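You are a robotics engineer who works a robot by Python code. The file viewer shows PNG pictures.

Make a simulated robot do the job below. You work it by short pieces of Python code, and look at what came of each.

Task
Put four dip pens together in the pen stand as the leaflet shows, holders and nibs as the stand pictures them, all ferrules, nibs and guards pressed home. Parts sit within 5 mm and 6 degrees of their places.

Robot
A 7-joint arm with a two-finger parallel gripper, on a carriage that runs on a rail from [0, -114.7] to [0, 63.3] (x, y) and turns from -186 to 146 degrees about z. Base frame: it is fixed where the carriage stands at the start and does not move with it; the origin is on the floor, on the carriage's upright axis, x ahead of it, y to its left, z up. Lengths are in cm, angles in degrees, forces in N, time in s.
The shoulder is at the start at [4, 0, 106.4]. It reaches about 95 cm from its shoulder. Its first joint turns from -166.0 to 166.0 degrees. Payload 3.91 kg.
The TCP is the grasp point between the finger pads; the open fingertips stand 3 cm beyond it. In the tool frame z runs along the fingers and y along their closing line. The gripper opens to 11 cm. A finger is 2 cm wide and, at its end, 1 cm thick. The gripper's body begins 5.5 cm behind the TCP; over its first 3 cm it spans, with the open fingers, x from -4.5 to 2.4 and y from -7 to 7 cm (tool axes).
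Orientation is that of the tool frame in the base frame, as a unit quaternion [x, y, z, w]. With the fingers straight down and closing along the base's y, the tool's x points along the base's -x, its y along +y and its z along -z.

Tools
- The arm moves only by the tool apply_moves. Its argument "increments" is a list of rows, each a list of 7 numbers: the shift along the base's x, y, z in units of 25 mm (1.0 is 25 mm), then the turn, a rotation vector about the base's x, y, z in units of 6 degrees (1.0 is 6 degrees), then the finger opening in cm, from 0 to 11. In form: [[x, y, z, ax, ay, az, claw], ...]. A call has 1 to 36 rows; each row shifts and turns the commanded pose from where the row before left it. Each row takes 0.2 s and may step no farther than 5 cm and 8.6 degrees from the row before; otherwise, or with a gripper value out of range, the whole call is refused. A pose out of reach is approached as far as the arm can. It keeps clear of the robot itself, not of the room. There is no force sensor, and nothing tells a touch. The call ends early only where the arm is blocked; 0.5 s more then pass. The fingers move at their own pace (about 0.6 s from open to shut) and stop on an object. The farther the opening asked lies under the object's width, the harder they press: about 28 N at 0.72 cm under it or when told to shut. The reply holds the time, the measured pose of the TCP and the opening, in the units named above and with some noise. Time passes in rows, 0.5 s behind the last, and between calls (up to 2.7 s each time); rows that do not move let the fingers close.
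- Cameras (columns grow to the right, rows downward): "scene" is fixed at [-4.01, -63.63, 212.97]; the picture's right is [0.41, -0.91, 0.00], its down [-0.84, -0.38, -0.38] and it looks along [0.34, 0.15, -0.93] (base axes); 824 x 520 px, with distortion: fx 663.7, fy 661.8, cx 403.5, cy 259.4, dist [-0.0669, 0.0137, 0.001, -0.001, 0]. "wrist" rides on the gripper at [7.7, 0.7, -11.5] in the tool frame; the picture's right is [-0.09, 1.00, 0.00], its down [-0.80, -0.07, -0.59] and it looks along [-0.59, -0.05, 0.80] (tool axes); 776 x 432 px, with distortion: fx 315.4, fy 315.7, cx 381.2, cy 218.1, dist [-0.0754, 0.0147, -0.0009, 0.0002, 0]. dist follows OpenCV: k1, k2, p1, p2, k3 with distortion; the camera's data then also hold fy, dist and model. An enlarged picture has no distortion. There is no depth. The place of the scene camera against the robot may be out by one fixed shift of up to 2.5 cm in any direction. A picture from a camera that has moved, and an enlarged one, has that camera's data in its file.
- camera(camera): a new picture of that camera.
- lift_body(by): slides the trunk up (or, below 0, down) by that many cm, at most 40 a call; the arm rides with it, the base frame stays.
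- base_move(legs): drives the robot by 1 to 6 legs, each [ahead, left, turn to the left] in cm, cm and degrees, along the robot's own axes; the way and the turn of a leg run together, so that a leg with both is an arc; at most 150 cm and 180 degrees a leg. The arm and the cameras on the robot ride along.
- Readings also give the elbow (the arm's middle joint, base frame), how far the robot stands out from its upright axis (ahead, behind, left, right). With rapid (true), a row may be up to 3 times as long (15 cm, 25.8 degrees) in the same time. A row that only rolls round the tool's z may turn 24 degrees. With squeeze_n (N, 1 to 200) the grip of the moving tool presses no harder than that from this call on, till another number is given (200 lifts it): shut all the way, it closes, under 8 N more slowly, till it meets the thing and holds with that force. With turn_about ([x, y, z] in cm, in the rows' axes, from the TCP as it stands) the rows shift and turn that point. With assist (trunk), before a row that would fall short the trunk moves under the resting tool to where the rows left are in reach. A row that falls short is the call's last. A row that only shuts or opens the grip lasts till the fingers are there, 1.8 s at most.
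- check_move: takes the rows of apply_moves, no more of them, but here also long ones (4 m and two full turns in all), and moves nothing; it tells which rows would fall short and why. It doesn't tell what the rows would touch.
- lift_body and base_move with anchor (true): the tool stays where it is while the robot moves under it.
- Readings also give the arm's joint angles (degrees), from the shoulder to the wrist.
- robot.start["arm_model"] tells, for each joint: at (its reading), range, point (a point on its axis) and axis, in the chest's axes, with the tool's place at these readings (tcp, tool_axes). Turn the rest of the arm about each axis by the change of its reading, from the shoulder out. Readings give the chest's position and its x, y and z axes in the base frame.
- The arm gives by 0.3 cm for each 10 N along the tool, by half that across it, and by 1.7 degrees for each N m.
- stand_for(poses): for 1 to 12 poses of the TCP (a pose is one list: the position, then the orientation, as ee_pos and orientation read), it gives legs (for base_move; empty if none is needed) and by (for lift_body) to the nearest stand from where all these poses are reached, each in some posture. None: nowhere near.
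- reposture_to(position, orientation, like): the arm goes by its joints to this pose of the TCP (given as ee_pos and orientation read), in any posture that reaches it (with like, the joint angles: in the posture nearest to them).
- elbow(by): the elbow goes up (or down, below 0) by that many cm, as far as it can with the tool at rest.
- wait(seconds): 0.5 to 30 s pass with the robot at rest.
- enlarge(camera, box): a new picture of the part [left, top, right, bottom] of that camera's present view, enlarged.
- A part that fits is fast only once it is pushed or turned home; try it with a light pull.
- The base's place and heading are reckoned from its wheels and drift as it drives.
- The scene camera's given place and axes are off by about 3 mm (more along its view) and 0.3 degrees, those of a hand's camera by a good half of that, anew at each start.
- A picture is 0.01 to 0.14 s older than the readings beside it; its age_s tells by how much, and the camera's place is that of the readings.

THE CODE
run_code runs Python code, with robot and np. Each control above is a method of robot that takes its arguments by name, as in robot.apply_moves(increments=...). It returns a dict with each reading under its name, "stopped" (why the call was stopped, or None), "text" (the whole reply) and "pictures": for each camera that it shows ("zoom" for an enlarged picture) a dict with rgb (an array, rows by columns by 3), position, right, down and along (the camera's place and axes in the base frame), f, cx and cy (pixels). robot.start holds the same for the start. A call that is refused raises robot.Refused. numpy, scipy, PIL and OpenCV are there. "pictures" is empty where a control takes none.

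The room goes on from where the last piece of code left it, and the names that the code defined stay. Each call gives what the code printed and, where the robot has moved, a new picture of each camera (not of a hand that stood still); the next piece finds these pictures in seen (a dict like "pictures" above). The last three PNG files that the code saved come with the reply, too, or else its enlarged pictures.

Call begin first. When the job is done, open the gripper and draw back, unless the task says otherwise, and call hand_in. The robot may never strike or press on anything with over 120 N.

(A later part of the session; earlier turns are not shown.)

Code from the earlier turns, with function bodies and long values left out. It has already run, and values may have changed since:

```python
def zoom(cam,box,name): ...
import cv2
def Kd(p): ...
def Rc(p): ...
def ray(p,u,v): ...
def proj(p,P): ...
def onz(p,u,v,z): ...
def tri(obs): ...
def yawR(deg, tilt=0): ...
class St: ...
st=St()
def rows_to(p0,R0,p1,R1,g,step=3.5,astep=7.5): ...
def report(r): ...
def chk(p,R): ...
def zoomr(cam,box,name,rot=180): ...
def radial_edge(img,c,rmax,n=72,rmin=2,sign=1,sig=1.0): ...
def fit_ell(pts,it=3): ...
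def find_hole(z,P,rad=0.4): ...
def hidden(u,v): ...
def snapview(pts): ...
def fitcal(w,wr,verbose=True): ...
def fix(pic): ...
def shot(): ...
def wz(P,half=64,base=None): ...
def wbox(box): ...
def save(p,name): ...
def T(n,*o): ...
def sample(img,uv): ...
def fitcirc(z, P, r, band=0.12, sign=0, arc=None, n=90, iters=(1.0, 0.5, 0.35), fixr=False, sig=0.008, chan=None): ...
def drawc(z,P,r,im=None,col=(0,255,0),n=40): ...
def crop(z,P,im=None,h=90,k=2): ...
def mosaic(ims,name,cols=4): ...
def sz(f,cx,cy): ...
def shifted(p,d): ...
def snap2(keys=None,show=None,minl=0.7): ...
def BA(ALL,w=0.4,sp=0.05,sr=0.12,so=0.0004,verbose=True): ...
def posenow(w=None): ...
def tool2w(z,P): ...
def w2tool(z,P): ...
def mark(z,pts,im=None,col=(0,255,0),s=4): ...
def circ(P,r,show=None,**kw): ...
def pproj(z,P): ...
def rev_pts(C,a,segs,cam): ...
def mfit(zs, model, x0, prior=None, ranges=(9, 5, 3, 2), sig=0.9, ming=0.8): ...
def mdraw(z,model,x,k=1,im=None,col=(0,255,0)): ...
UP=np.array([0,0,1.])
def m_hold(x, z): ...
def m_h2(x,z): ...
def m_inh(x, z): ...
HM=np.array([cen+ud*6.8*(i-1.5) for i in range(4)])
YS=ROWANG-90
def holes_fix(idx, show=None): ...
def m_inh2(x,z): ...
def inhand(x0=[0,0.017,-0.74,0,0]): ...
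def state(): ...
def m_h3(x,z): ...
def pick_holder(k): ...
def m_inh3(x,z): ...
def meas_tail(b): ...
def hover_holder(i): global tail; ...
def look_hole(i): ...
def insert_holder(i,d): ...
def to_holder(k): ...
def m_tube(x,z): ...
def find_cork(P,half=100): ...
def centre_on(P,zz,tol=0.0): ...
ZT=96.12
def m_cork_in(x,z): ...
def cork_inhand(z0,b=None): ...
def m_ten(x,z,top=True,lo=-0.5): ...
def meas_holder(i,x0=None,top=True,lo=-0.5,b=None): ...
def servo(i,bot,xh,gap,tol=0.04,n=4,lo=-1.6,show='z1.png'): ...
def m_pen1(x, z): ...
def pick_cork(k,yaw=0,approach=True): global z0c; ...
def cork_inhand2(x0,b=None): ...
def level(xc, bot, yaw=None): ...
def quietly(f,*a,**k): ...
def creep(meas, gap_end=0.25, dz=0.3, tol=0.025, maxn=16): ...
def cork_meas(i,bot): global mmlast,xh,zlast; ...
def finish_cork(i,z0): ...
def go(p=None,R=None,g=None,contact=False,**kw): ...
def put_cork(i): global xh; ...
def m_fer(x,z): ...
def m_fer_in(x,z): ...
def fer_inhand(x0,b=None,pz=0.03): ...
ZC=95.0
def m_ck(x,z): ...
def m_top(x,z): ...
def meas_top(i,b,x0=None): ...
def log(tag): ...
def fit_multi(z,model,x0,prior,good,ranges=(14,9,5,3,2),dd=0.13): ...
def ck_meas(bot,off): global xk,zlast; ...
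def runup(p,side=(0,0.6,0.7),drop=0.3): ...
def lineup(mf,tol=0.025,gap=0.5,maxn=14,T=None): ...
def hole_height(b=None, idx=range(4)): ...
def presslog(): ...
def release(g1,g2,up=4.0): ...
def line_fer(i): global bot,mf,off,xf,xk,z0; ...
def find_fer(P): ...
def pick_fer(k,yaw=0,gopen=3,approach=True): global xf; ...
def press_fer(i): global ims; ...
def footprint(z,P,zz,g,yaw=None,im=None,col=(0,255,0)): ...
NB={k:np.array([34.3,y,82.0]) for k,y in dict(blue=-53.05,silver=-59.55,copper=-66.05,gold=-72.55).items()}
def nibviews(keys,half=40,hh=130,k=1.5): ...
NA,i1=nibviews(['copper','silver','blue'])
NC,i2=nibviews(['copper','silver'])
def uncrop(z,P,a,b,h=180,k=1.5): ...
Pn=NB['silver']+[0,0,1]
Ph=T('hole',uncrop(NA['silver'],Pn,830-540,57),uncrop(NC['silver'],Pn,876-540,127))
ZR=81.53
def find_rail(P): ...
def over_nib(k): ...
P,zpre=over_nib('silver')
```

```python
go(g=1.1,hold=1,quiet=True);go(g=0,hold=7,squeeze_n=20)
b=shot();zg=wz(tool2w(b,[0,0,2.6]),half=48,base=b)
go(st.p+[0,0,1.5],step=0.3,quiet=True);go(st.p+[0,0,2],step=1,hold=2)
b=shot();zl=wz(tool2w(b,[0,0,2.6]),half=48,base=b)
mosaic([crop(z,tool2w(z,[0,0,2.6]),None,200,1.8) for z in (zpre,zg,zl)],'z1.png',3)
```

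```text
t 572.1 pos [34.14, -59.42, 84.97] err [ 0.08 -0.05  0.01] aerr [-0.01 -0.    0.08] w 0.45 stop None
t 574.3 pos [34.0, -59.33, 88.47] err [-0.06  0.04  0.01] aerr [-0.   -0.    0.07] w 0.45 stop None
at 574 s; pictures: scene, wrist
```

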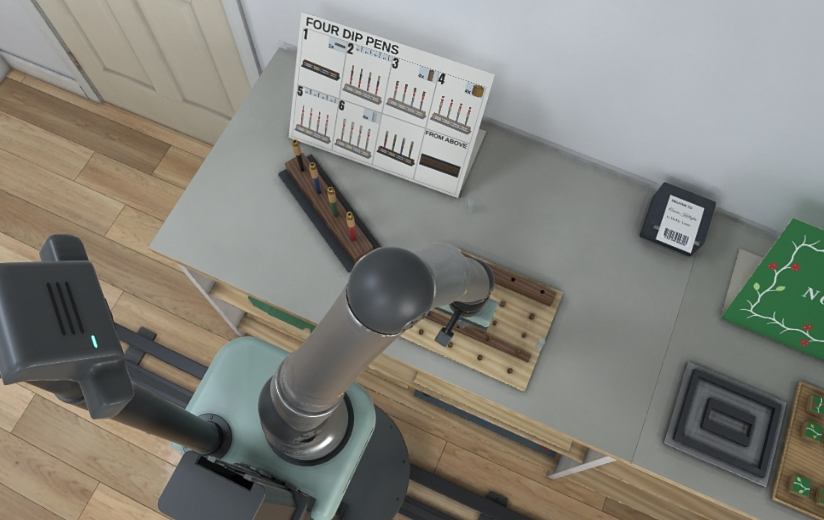

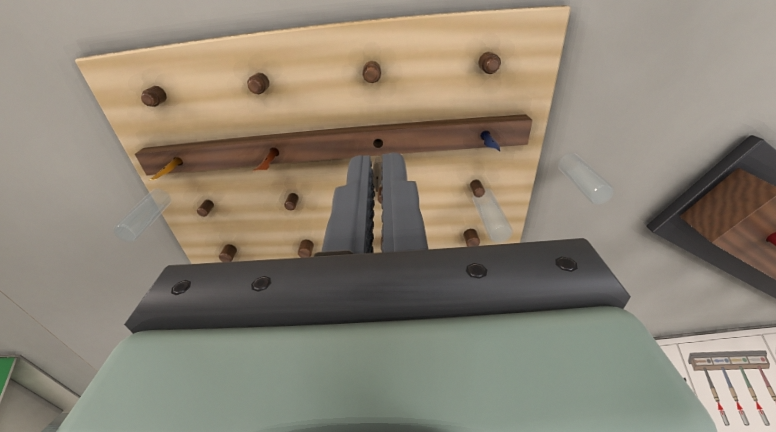

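View /workdir/runs/start0/z1.png

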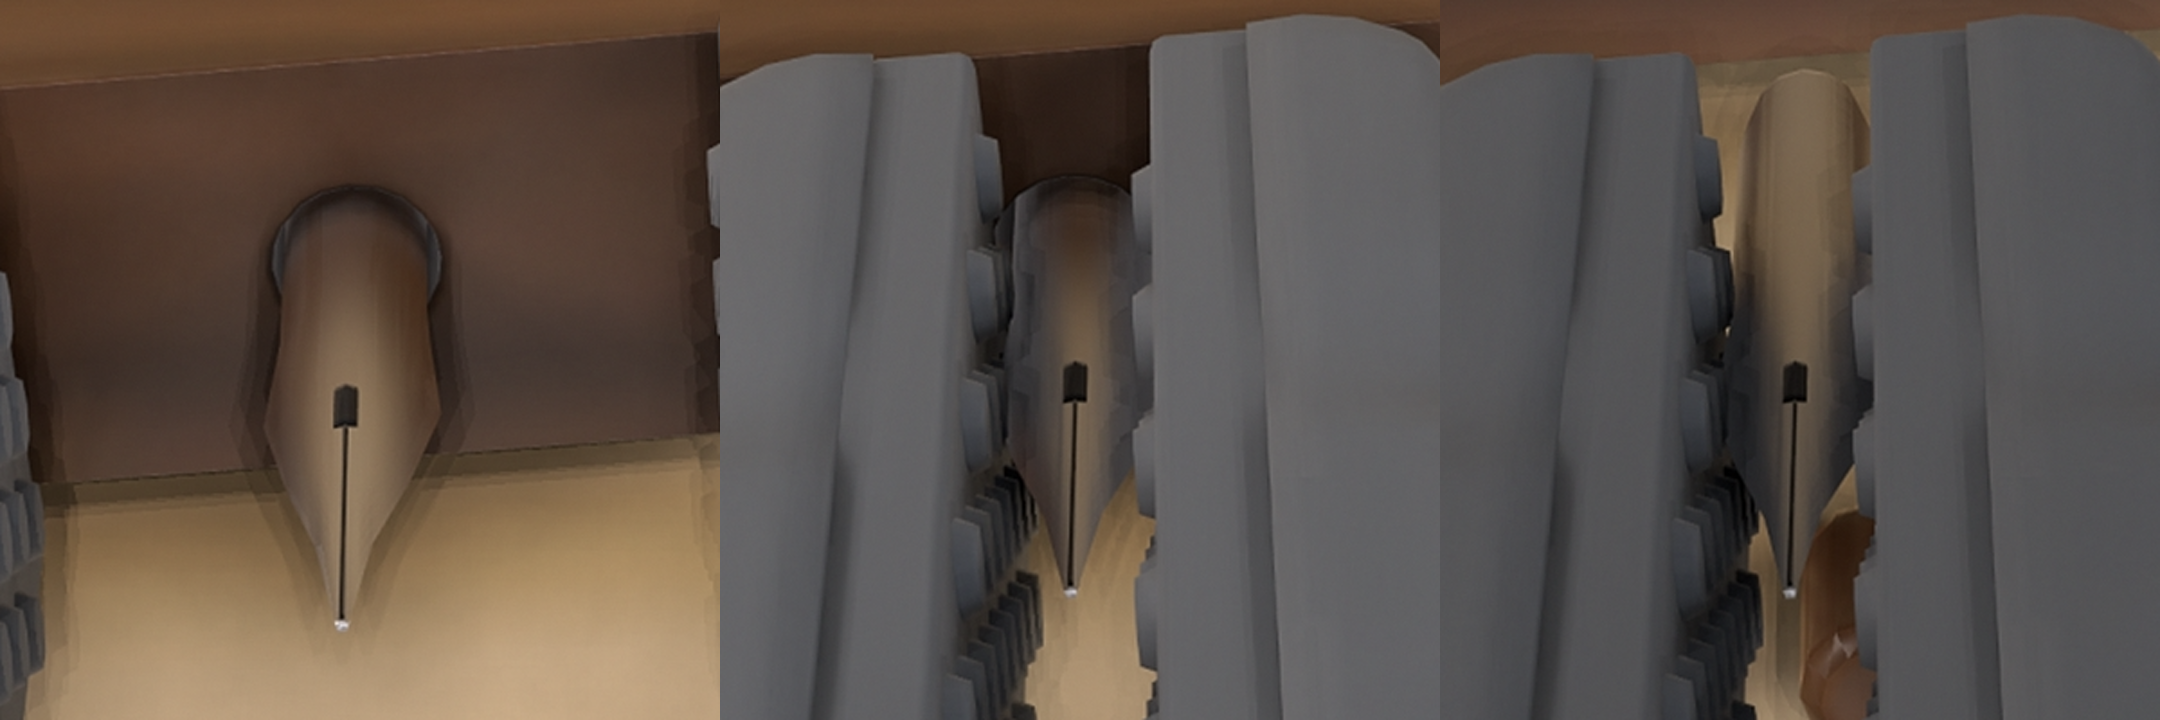

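```python
def t_at(z,u,v,zt=None,xt=None):
    r=z['tR'].inv().apply(ray(z,u,v));c=w2tool(z,z['position'])
    t=(zt-c[2])/r[2] if zt is not None else (xt-c[0])/r[0]
    return c+t*r
def unc(z,a,b): return uncrop(z,tool2w(z,[0,0,2.6]),a,b,200,1.8)
def m_hole(x,z): return x[:3],UP,[('arc',0,x[3],0,350,36),('arc',-x[4],x[3],-35,35,14)]
b=shot();zh=wz(P,half=40,base=b)
f=fitcirc(zh,P,0.31,sign=1,band=0.15)
best=None
for dep in (0.6,0.75,0.9,1.05):
    x,q=mfit(zh,m_hole,[*f['P'],f['r'],dep],prior=np.array([1,1,.001,1,1]),ranges=(6,4,3,2),ming=0.3);print(x,q)
save(crop(zh,P,None,90,5),'z1.png')
hp=t_at(*unc(zpre,356.5,258),zt=3.39);print('hole pre',hp)
for n,s,a,c in [('tip',0.255,(342,625),(1789-1440,593)),('vent',0.27,(345.5,406),(1795-1440,382))]:
    p1=t_at(*unc(zpre,*a),xt=hp[0]+s);p2=t_at(*unc(zl,*c),zt=p1[2]);print(n,p1,p2,'axis x',p2[0]-s)
for dep in (0.7,0.8,0.9,1.0): print(dep,t_at(*unc(zl,1808-1440,70),zt=3.39+dep)-[0.26,0,0])
```

```text
[ 34.117 -59.343  81.53    0.307   0.574] [[0.92, 0.57]]
[ 34.117 -59.343  81.53    0.307   0.782] [[0.92, 0.57]]
[ 34.117 -59.342  81.53    0.307   0.999] [[0.92, 1.0]]
[ 34.117 -59.342  81.53    0.307   0.999] [[0.92, 1.0]]
hole pre [-0.018 -0.022  3.39 ]
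tip [ 0.237 -0.024  0.515] [0.349 0.007 0.515] axis x 0.09389947779565577
vent [ 0.252 -0.023  1.841] [0.339 0.016 1.841] axis x 0.06910486722727738
0.7 [0.123 0.053 4.09 ]
0.8 [0.076 0.048 4.19 ]
0.9 [0.029 0.044 4.29 ]
1.0 [-0.019  0.039  4.39 ]
at 574 s; pictures: z1.png
```

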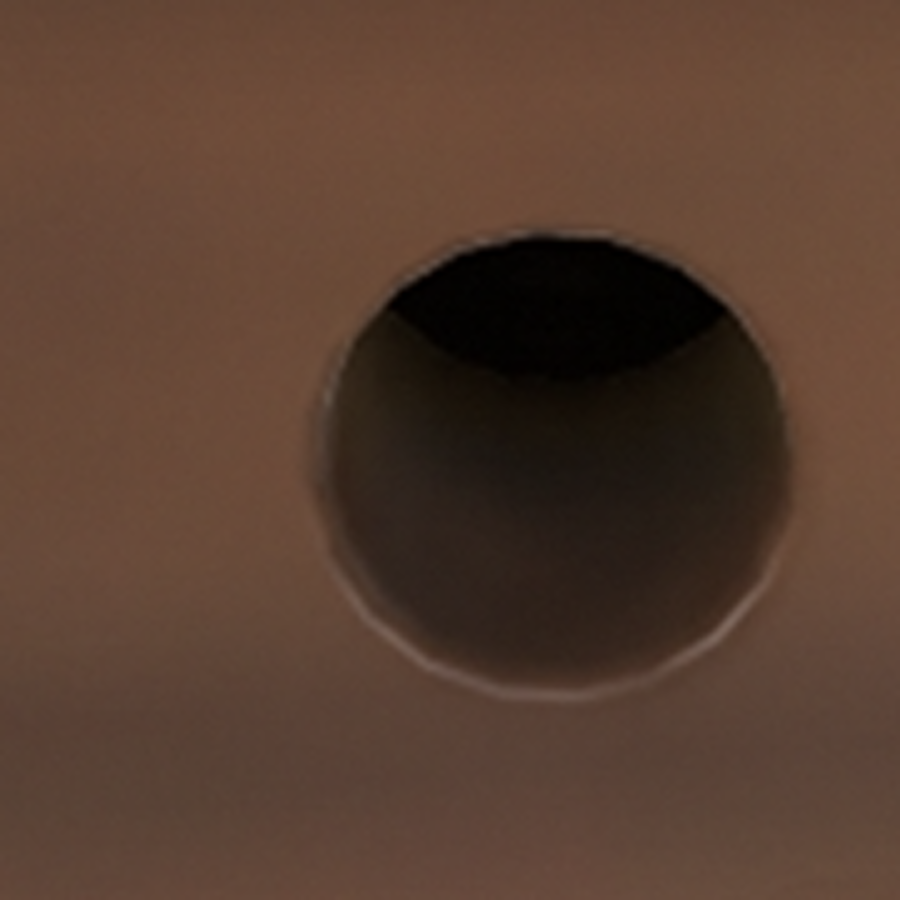

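```python
YN=YS+180
nfoot=np.array([0.021,0.027,4.39]);nx=np.array([0,0,0,0.019,-0.007])
def m_bore(x,z):
    return x[:3],UP,[('arc',0,0.31,90,270,30),('arc',0,0.396,-60,60,16),('arc',-x[3],0.6,-80,80,24),('arc',-x[3],0.48,130,230,16)]
def meas_bore(i,b):
    P=np.array([*HM[i][:2],ZT]);z=wz(P-[0,0,1.8],half=56,base=b)
    xc,qc=fit_multi(z,m_ck,[P[0],P[1],ZC],np.array([1,1,.001]),0.8)
    xt,qt=mfit(z,m_bore,[xc[0],xc[1],ZT,0.12],prior=np.array([1,1,.001,.05]),ranges=(7,4,3,2))
    print(' bore',xt,qt,'cork',xc,qc,'off',xt[:3]-xc)
    save(mdraw(z,m_ck,xc,2,im=mdraw(z,m_bore,xt,2),col=(255,0,255)),'z2.png');return xt,xc,z
def to_pen(i):
    go([st.p[0],st.p[1],106],quiet=True)
    go([HM[i][0],HM[i][1],106],yawR(75),quiet=True)
    go([HM[i][0],HM[i][1],106],yawR(YN),quiet=True)
    level(nx,nfoot,YN)
    p=HM[i]+[0,0,ZT-84.3+4.0]-st.R.apply(nfoot)
    go(p+[0,0,0.5],step=1,quiet=True);go(p,step=0.25,hold=1)
to_pen(0);print(st.last['joint angles'])
b=shot();xt,xk,z=meas_bore(0,b);print(xt[:3]-tool2w(b,nfoot),'seen lag',hole_height(b)-b['tp'][2])
zl2=wz(tool2w(b,[0,0,2.6]),half=48,base=b)
mosaic([crop(z,tool2w(z,[0,0,2.6]),None,200,1.8) for z in (zl,zl2)],'z1.png',2)
```

```text
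t 582.6 pos [41.87, -31.98, 106.01] err [ 0.1  -0.02  0.01] aerr [-0.07  0.15 -0.03] w 0.45 stop None
t 584.2 pos [41.87, -32.07, 104.42] err [ 0.1  -0.15 -0.09] aerr [-0.06  0.13 -0.02] w 0.45 stop None
[31.0, 9.1, 49.5, 121.2, -9.4, 52.5, -125.8]
 bore [ 41.847 -31.976  96.12    0.116] [[0.83, 1.0, 0.79, 0.81]] cork [ 41.873 -31.996  95.   ] [1.0, 0.85, 0.29] off [-0.025  0.02   1.12 ]
[-0.066  0.088 -3.947] seen lag -0.06692780182078195
at 584 s; pictures: scene, wrist, z2.png, z1.png
```

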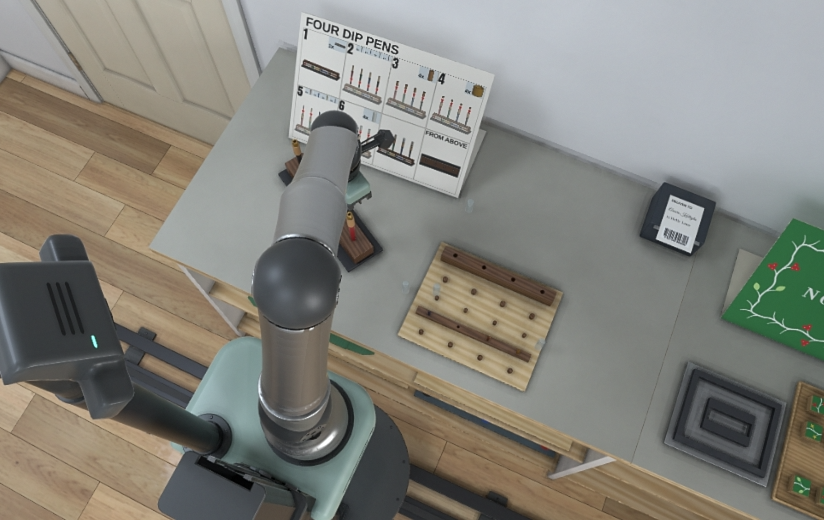

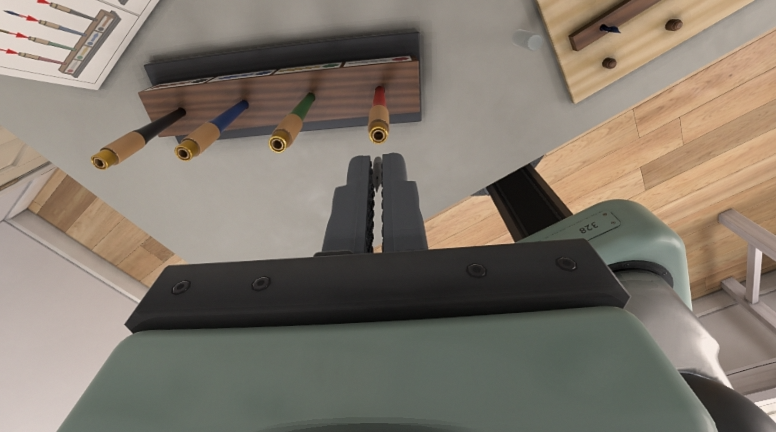

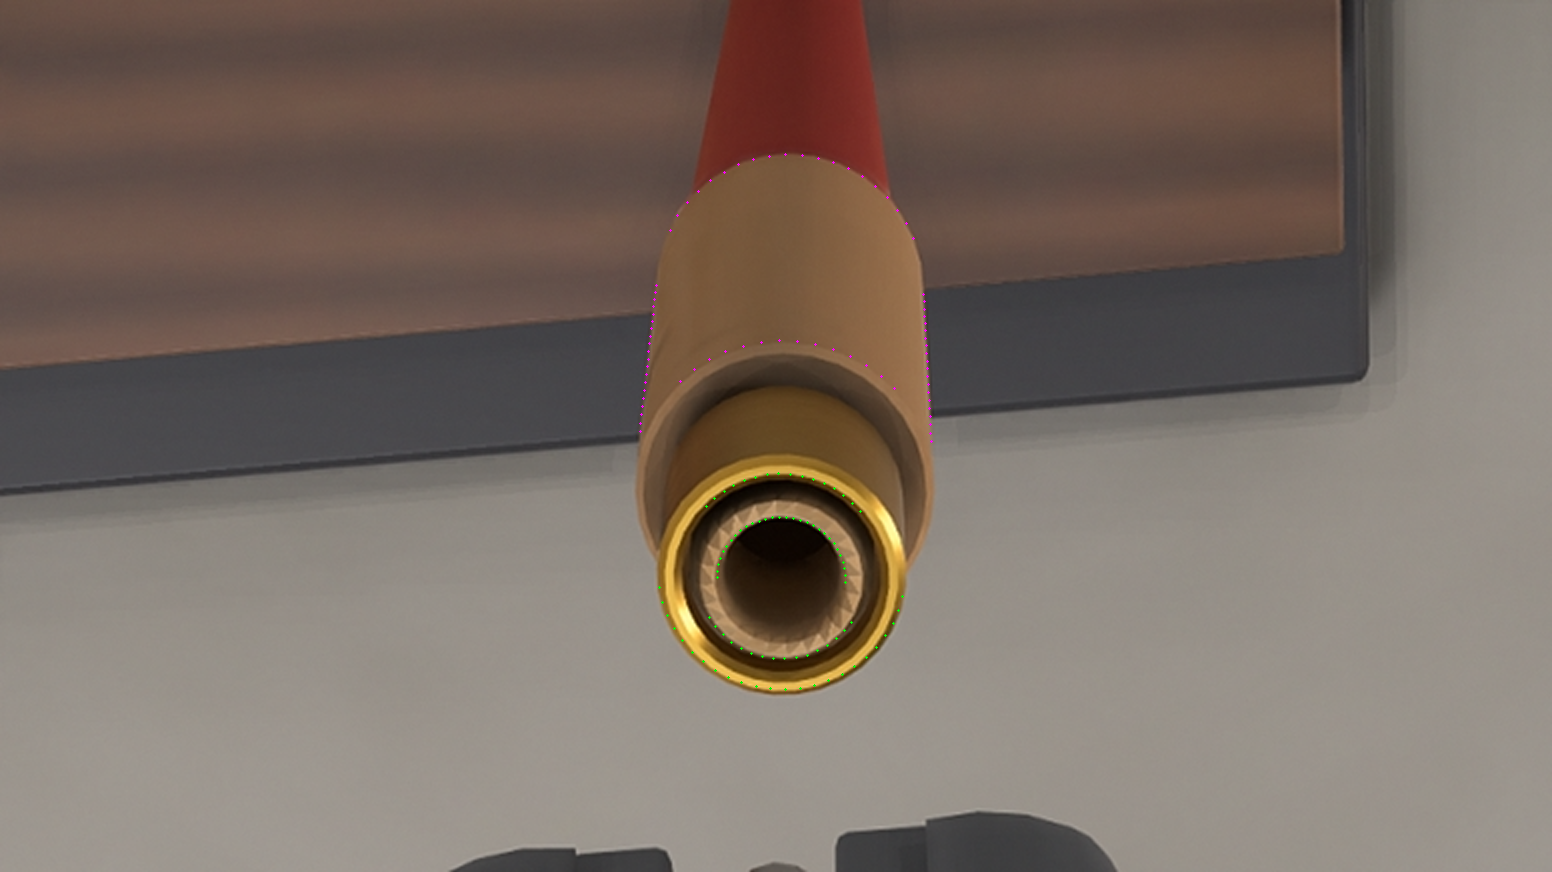

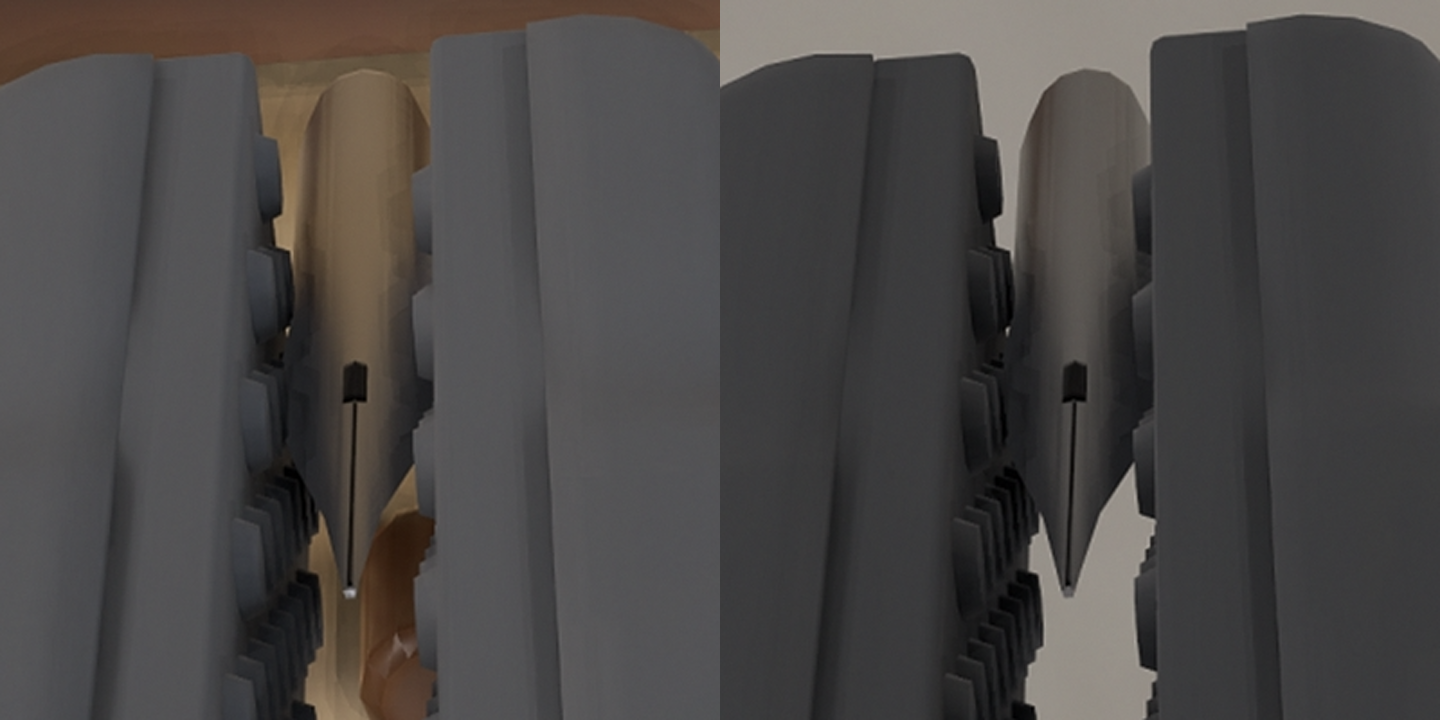

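```python
print(t_at(*unc(zl2,366,135),zt=4.3))
nfoot=np.array([0.021,0.032,4.39])
off=xt[:3]-xk;mf=ck_meas(nfoot,off)
z0=lineup(mf,tol=0.025)
ims=[]
def niblog():
    b=shot();h=hole_height(b);z=wz(tool2w(b,[0,0,3.2]),half=56,base=b)
    ims.append(crop(z,tool2w(b,[0,0,3.2]),None,190,1.25)[:,45:-45])
    print('cmd depth %.2f  meas lag %.2f  seen lag %.2f  w %.2f'%(z0-st.p[2],st.last['ee_pos'][2]-st.p[2],h-st.p[2],st.last['gripper_width']))
niblog()
go([st.p[0],st.p[1],z0-0.1],step=0.1,hold=1,contact=True,quiet=True);niblog()
go([st.p[0],st.p[1],z0-0.35],step=0.1,hold=1,contact=True,quiet=True);niblog()
mosaic(ims,'z1.png',4)
```

```text
[0.019 0.011 4.3  ]
  try 0 [ 0.037  0.042 -0.548]
  try 1 [-0.047  0.011 -0.471]
  try 2 [ 0.008  0.028 -0.519]  then [-0.006  0.032 -0.223]
  try 3 [ 0.014  0.008 -0.488]  then [-0.02   0.024 -0.205] ok
cmd depth -0.20  meas lag -0.03  seen lag -0.10  w 0.45
cmd depth 0.10  meas lag -0.04  seen lag -0.11  w 0.45
cmd depth 0.35  meas lag -0.09  seen lag -0.10  w 0.45
at 600 s; pictures: scene, wrist, z1.png
```

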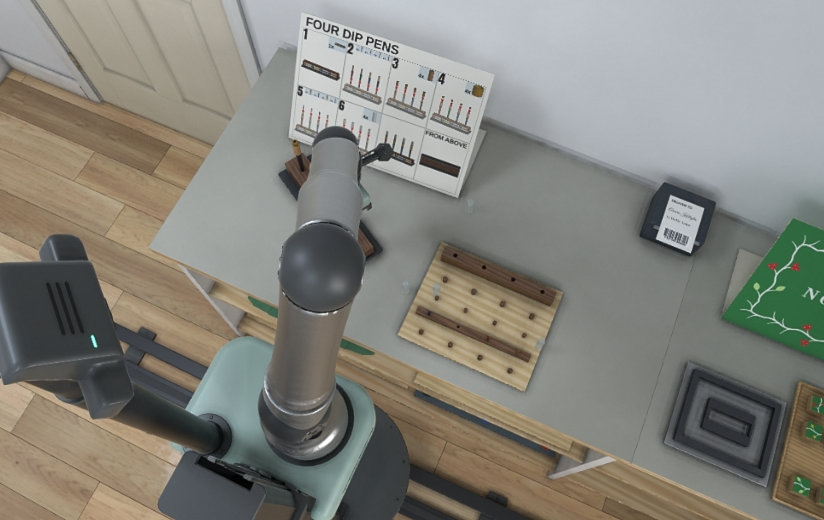

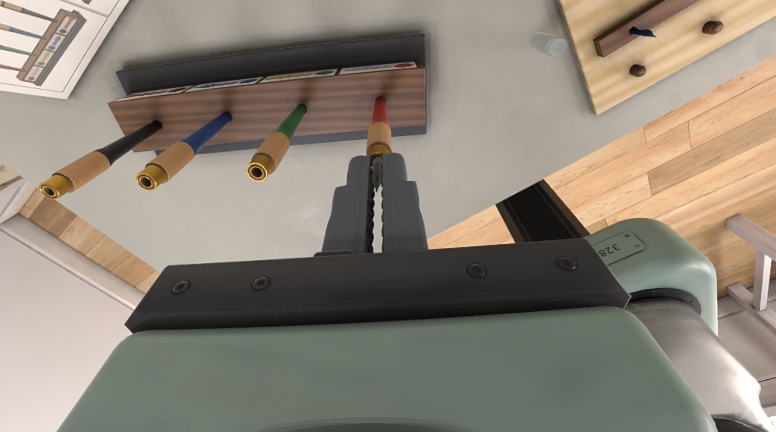

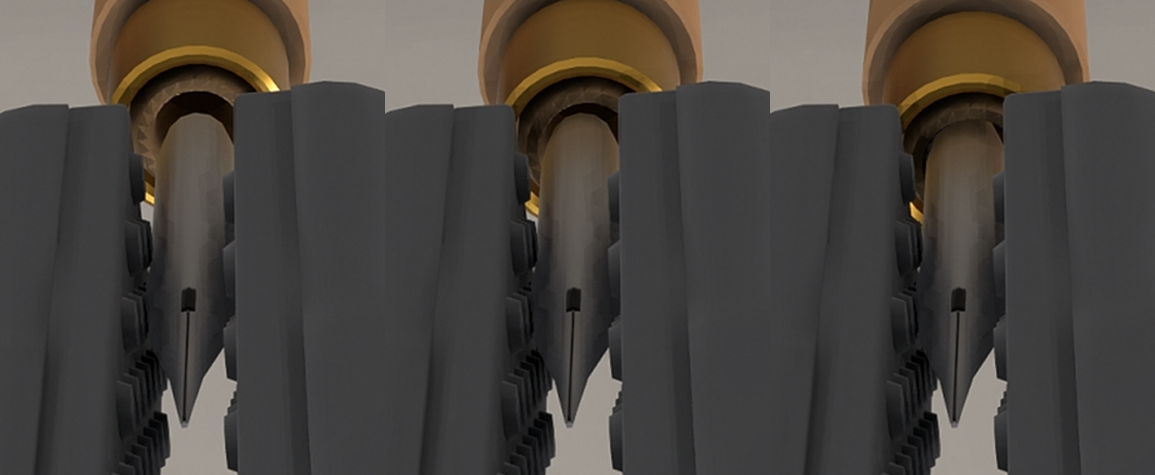

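```python
ims=[]
for dep in (0.7,1.0,1.25,1.55):
    go([st.p[0],st.p[1],z0-dep],step=0.1,hold=2,contact=True,quiet=True,squeeze_n=200);niblog()
    if dep<0.8: assert st.last['ee_pos'][2]-st.p[2]<0.2
mosaic(ims,'z1.png',4)
```

```text
cmd depth 0.70  meas lag -0.07  seen lag -0.13  w 0.43
cmd depth 1.00  meas lag -0.03  seen lag -0.13  w 0.43
cmd depth 1.25  meas lag 0.05  seen lag 0.01  w 0.43
cmd depth 1.55  meas lag 0.28  seen lag 0.30  w 0.43
at 604 s; pictures: scene, wrist, z1.png
```

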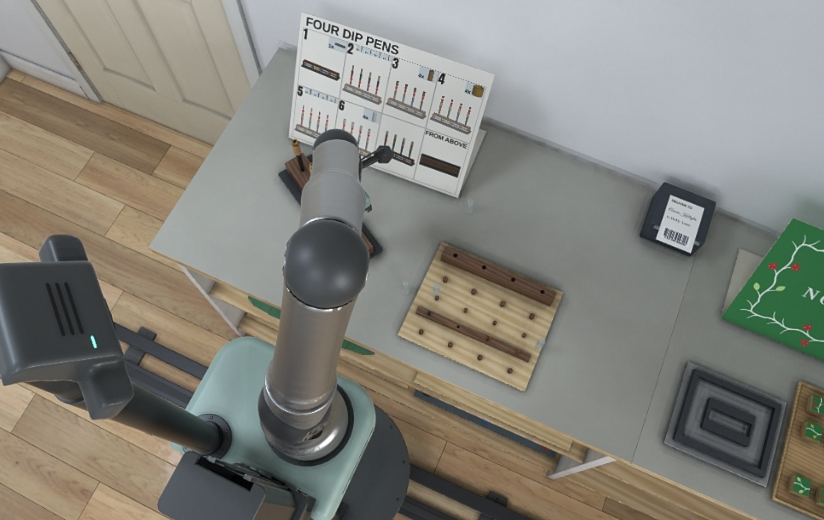

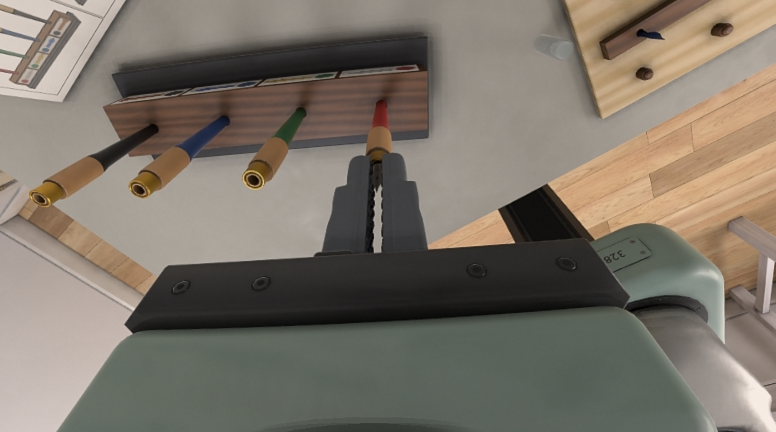

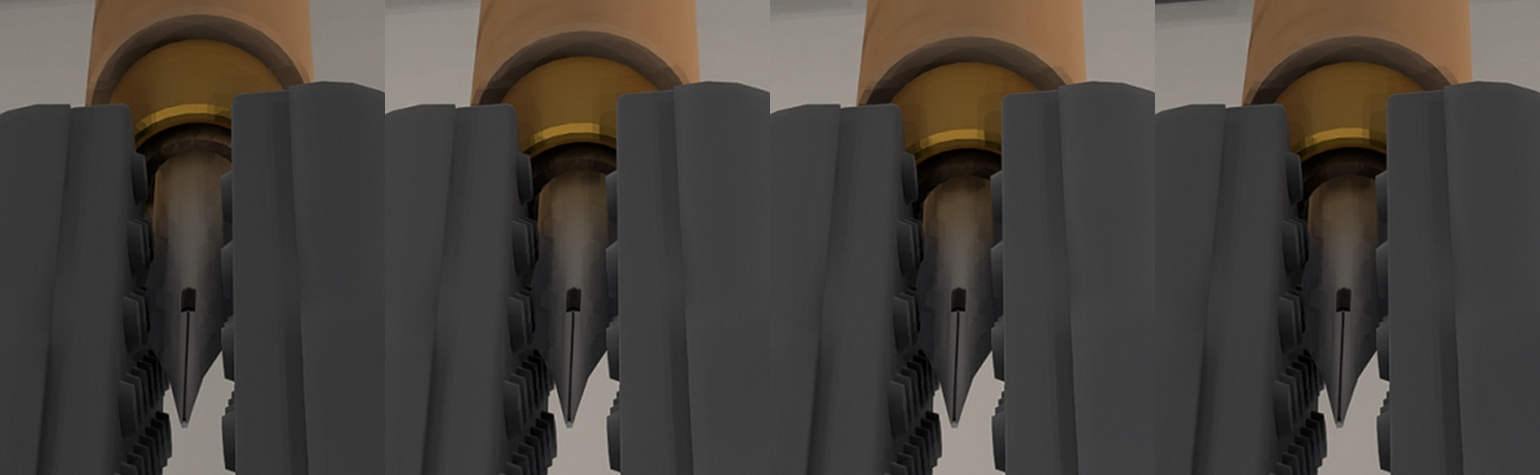

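```python
ims=ims[-1:]
go([st.p[0],st.p[1],z0-0.55],step=0.12,hold=2,contact=True,quiet=True);niblog()
mosaic(ims,'z1.png',4)
```

```text
cmd depth 0.55  meas lag -0.09  seen lag -0.09  w 0.43
at 607 s; pictures: scene, wrist, z1.png
```

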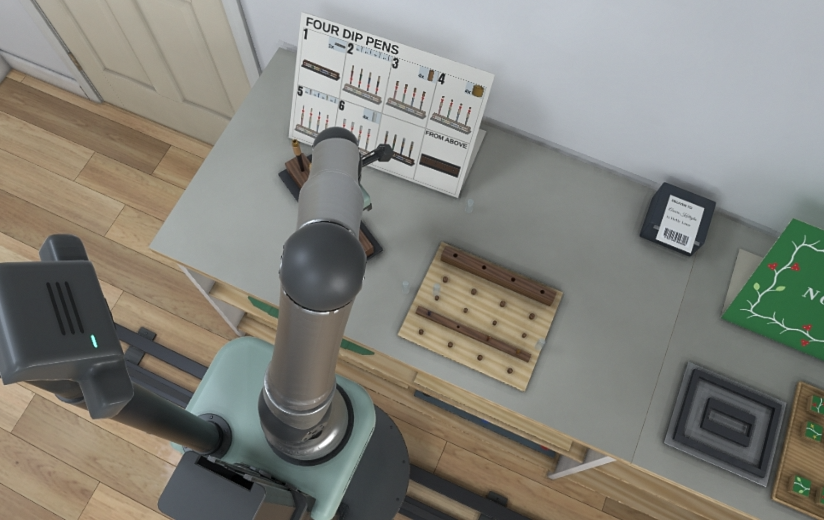

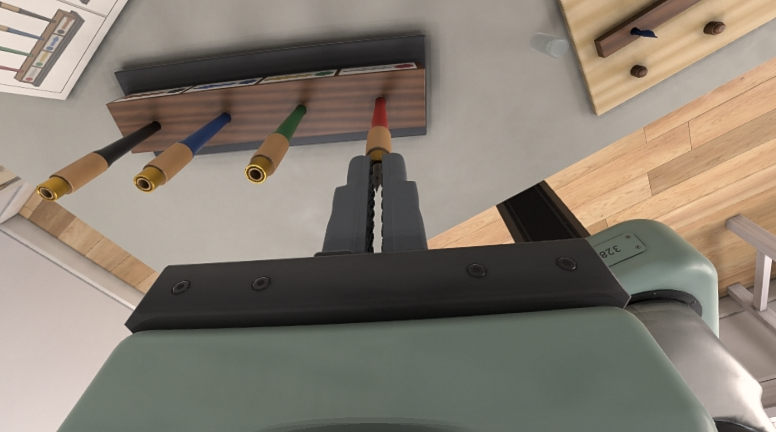

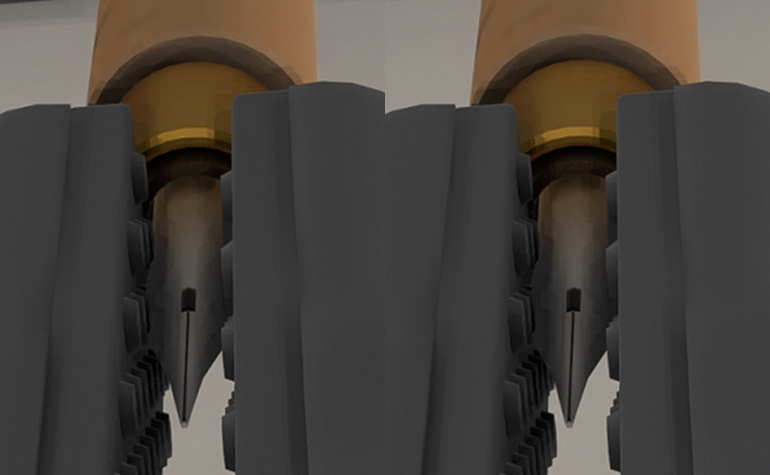

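```python
def unnib(i):
    go([st.p[0],st.p[1],z0-1.18],step=0.1,hold=1,contact=True);release(1.3,2.4,4.5)
    save(wz(HM[i]+[0,0,11],half=70),'z2.png')
def find_rail(P):
    b=shot();z=wz(P+[0,0,1.0],half=48,base=b);best=None
    for d in [(0,0),(.12,0),(-.12,0),(0,.12),(0,-.12),(.12,.12),(-.12,-.12),(.12,-.12),(-.12,.12)]:
        f=fitcirc(z,P+[*d,0],0.31,sign=1,band=0.1,arc=(75,285),fixr=True,n=60,iters=(1,.5,.3))
        if best is None or f['inl']>best['inl']: best=f
        if best['inl']>0.9: break
    print('rail hole',best['P'],best['inl'],'tool',w2tool(z,best['P']));return best['P'],best['inl'],z
def get_nib(k):
    global zpre,zg,zl,P
    P,zpre=over_nib(k)
    t=w2tool(zpre,P);assert abs(t[1]-0.015)<0.13
    go(g=1.3,hold=1,quiet=True);go(g=0,hold=7,squeeze_n=20)
    b=shot();zg=wz(tool2w(b,[0,0,2.6]),half=48,base=b)
    go(st.p+[0,0,1.5],step=0.3,quiet=True);go(st.p+[0,0,2],step=1,hold=2)
    b=shot();zl=wz(tool2w(b,[0,0,2.6]),half=48,base=b)
    mosaic([crop(z,tool2w(z,[0,0,2.6]),None,200,1.8)[:,110:-110] for z in (zpre,zg,zl)],'z1.png',3)
unnib(0)
go([st.p[0],st.p[1],106],quiet=True);go([38,-45,106],yawR(75),quiet=True)
get_nib('gold')
```

```text
t 608.4 pos [41.65, -31.87, 99.27] err [-0.08 -0.08 -0.08] aerr [-0.17  0.15 -0.02] w 0.43 stop None
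rail hole [ 34.015 -72.43   81.53 ] 0.9666666666666667 tool [0.    0.115 6.946]
t 622.2 pos [33.97, -72.53, 86.05] err [-0.05 -0.18 -0.15] aerr [-0.01  0.31  0.02] w 2.43 stop None
rail hole [ 34.026 -72.402  81.53 ] 0.8333333333333334 tool [-0.052  0.055  4.581]
t 623.8 pos [34.19, -72.46, 84.85] err [ 0.12 -0.15 -0.1 ] aerr [-0.01  0.29  0.02] w 2.43 stop None
rail hole [ 34.142 -72.421  81.53 ] 0.85 tool [-0.014 -0.02   3.36 ]
t 626.8 pos [34.18, -72.46, 84.85] err [ 0.09 -0.12 -0.08] aerr [-0.01  0.26  0.02] w 0.47 stop None
t 629.0 pos [34.16, -72.44, 88.29] err [ 0.07 -0.07 -0.13] aerr [-0.    0.23  0.01] w 0.47 stop None
at 629 s; pictures: scene, wrist, z2.png, z1.png
```

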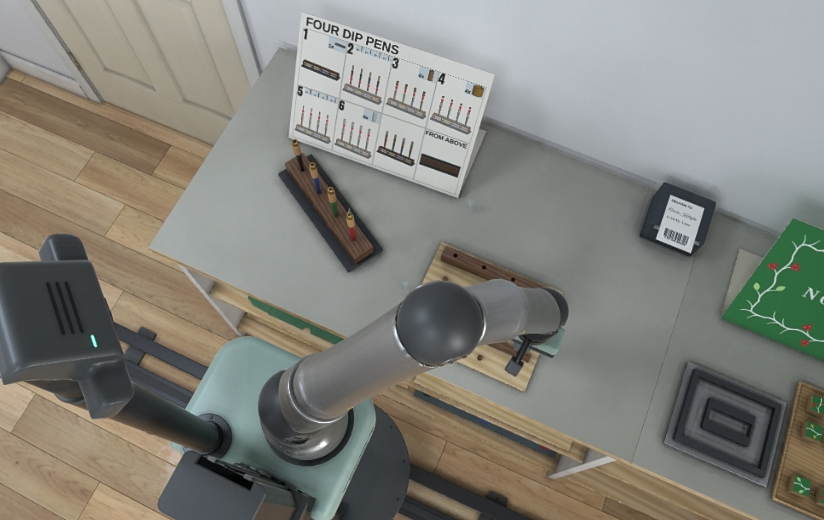

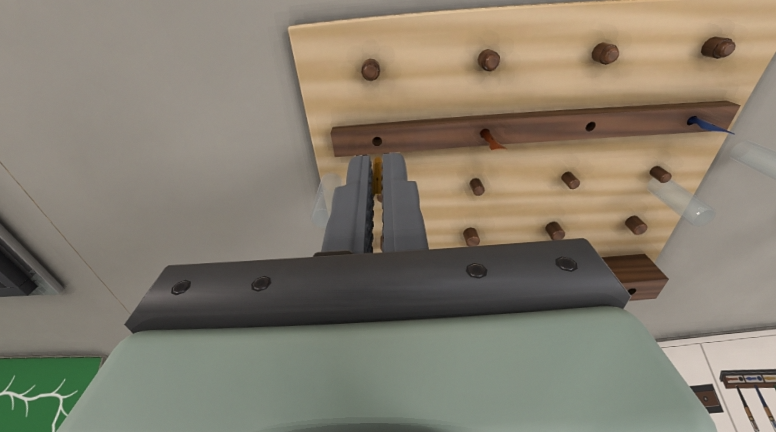

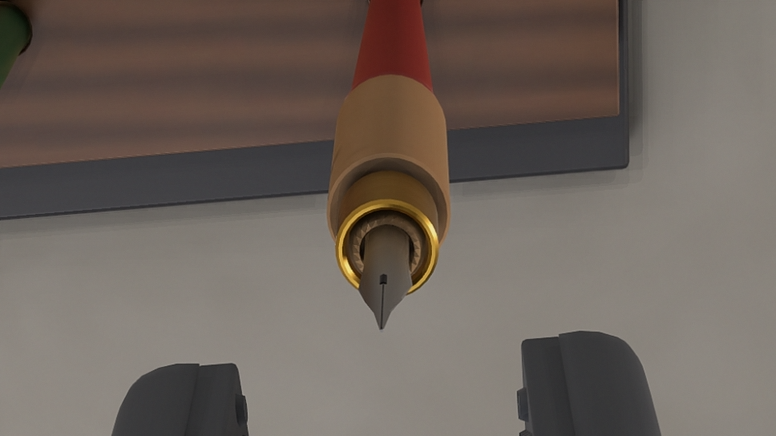

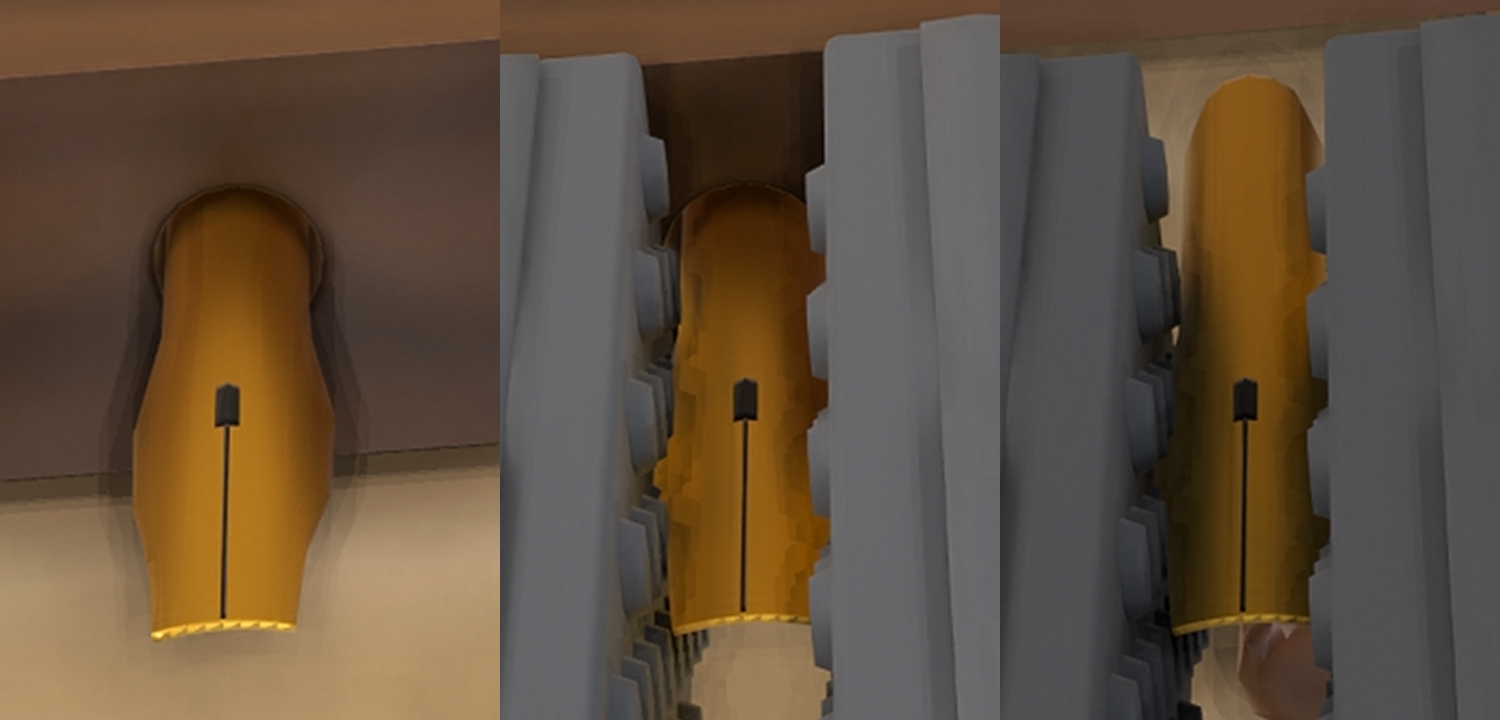

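```python
def nib_pose(hole,tip,vent,tip2,vent2,apex):
    global nfoot,nx
    U=lambda z,a:unc(z,a[0]+110,a[1])
    zh=w2tool(zpre,P)[2];hp=t_at(*U(zpre,hole),zt=zh);O=[]
    for s,a,c in [(0.255,tip,tip2),(0.27,vent,vent2)]:
        p1=t_at(*U(zpre,a),xt=hp[0]+s);p2=t_at(*U(zl,c),zt=p1[2]);O.append(p2-[s,0,0])
    O.append(t_at(*U(zl,apex),zt=zh+0.92)-[0.26,0,0]);O=np.array(O);print(hp,O)
    kx=np.polyfit(O[:,2],O[:,0],1);zf=zh+1.0
    nfoot=np.array([np.polyval(kx,zf),0.018,zf]);nx=np.array([0,0,0,-kx[0],-0.002]);print('foot',nfoot,'tilt',nx[3:])
def feed_nib(i):
    global xk,off,mf,z0,ims
    to_pen(i)
    b=shot();xt,xk,z=meas_bore(i,b);off=xt[:3]-xk;assert np.hypot(*off[:2])<0.08
    mf=ck_meas(nfoot,off);z0=lineup(mf,tol=0.025);ims=[]
    niblog()
    for dep in (0.1,0.35):
        go([st.p[0],st.p[1],z0-dep],step=0.1,hold=1,contact=True,quiet=True);niblog()
    mosaic(ims,'z1.png',4)
nib_pose((239,258),(223,622),(227,405),(243,616),(245,400),(250,75))
feed_nib(1)
```

```text
[-0.    -0.047  3.36 ] [[0.015 0.012 0.508]
 [0.013 0.011 1.821]
 [0.015 0.012 4.28 ]]
foot [0.015 0.018 4.36 ] tilt [-0.    -0.002]
t 637.4 pos [45.18, -26.09, 106.09] err [-0.1   0.02  0.08] aerr [-0.08  0.16 -0.03] w 0.47 stop None
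t 639.0 pos [45.24, -26.15, 104.38] err [-0.05 -0.06 -0.1 ] aerr [-0.08  0.13 -0.02] w 0.47 stop None
 bore [ 45.24  -26.123  96.12    0.112] [[0.73, 0.81, 0.75, 0.88]] cork [ 45.198 -26.152  95.   ] [1.0, 0.95, 0.79] off [0.042 0.029 1.12 ]
Traceback (most recent call last):
  File "code85", line 21, in <module>
    feed_nib(1)
    ~~~~~~~~^^^
  File "code85", line 15, in feed_nib
    mf=ck_meas(nfoot,off);z0=lineup(mf,tol=0.025);ims=[]
                             ~~~~~~^^^^^^^^^^^^^^
  File "code63", line 6, in lineup
    runup([c[0],c[1],z0+gap]);d=mf();Z.append(st.p[2]+d[2])
                                ~~^^
  File "code62", line 14, in f
    xk,q=fit_multi(zlast,m_ck,[xk[0],xk[1],ZC],np.array([1,1,.001]),0.8);assert min(q[:2])>0.6,q
                                                                                ^^^^^^^^^^^^^^
AssertionError: [1.0, 0.55, 1.0]
at 643 s; pictures: scene, wrist, z2.png
```

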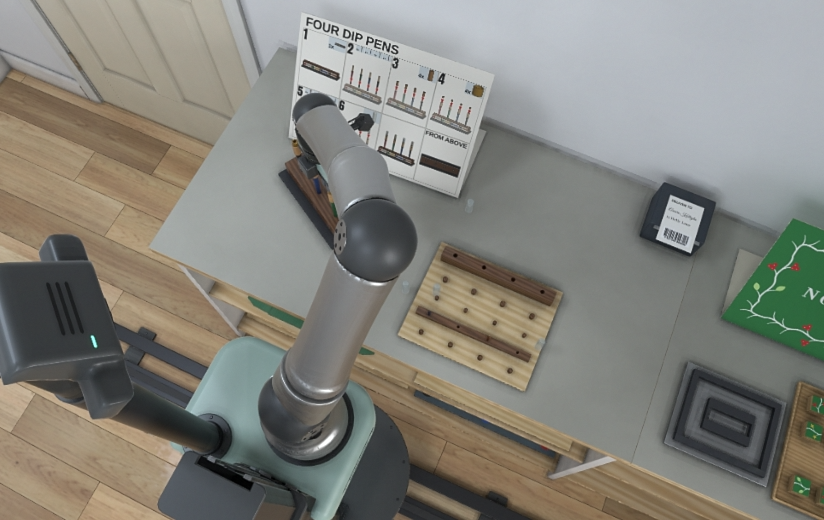

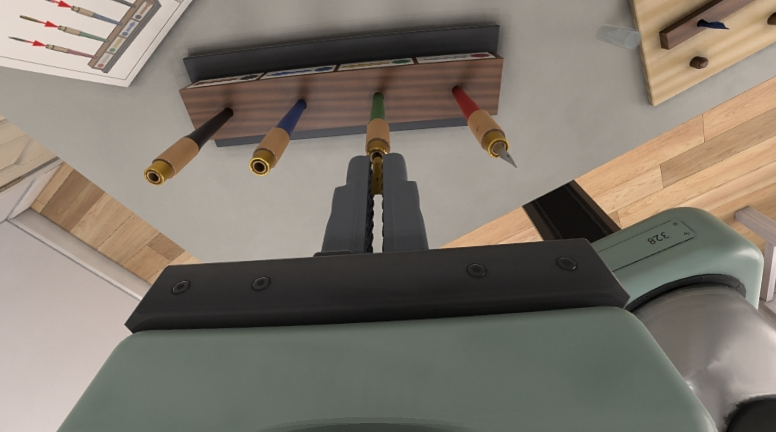

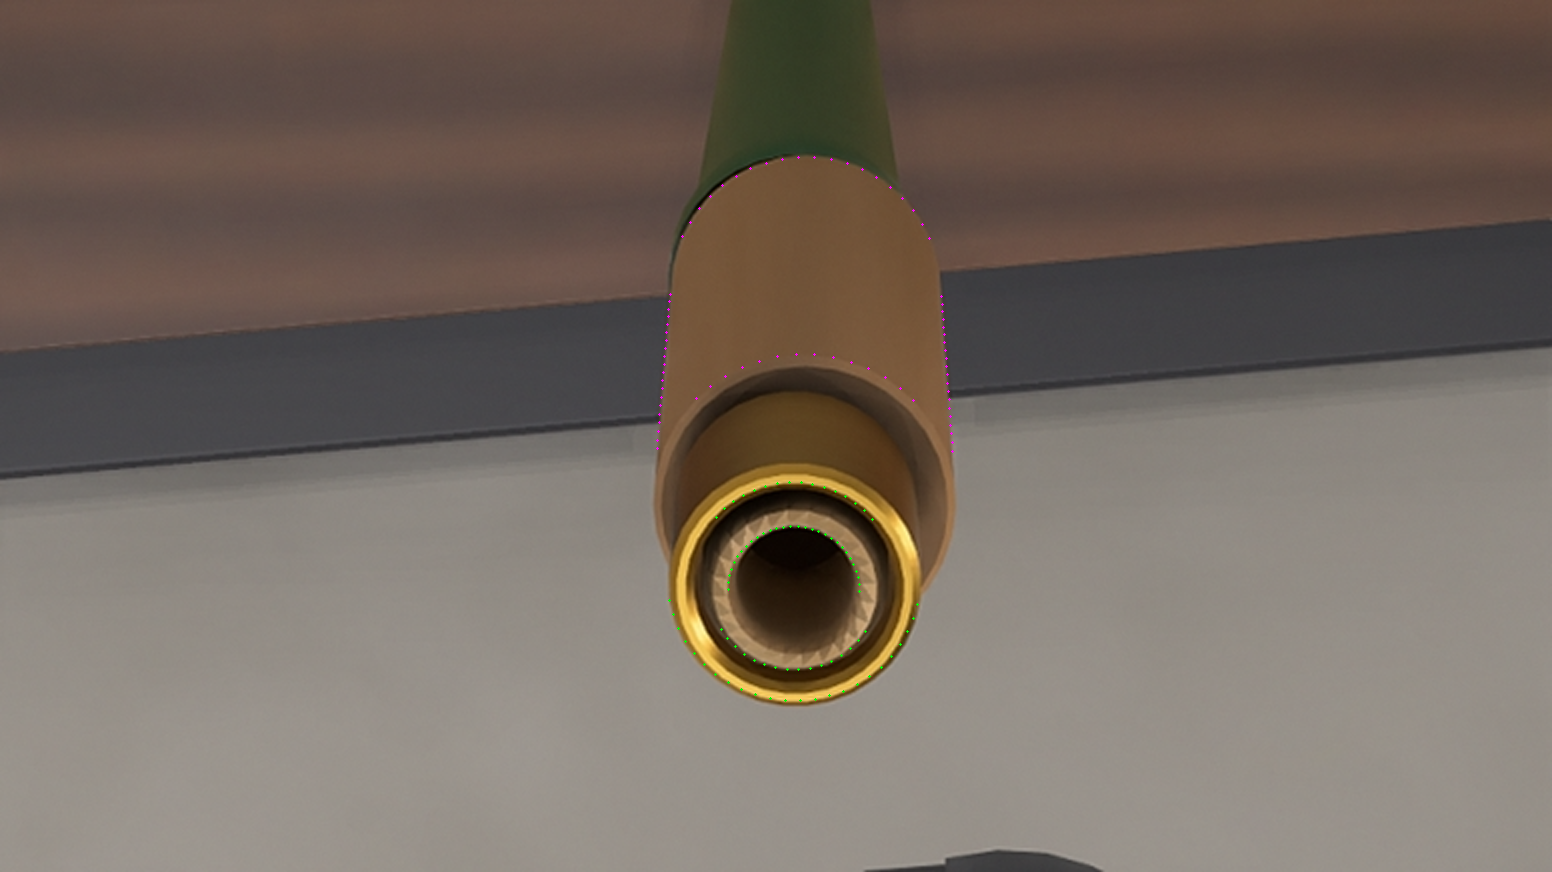

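```python
def ck_meas(bot,off):
    def f():
        global xk,zlast
        b=shot();zlast=wz(xk-[0,0,0.8],half=56,base=b)
        xk,q=fit_multi(zlast,m_ck,[xk[0],xk[1],ZC],np.array([1,1,.001]),0.8);assert q[0]>0.7 and np.mean(q)>0.62,q
        return xk+off-tool2w(b,bot)
    return f
print(st.last['joint angles'])
mf=ck_meas(nfoot,off);z0=lineup(mf,tol=0.025);ims=[]
niblog()
for dep in (0.1,0.35):
    go([st.p[0],st.p[1],z0-dep],step=0.1,hold=1,contact=True,quiet=True);niblog()
mosaic(ims,'z1.png',4)
```

```text
[29.1, 28.3, 61.9, 114.1, -30.3, 55.7, -101.7]
  try 0 [-0.039 -0.036 -0.601]
  try 1 [ 0.015 -0.008 -0.534]  then [ 0.009 -0.007 -0.24 ] ok
cmd depth -0.21  meas lag -0.02  seen lag 0.01  w 0.47
cmd depth 0.10  meas lag -0.11  seen lag -0.03  w 0.47
cmd depth 0.35  meas lag -0.09  seen lag -0.04  w 0.47
at 651 s; pictures: scene, wrist, z1.png
```

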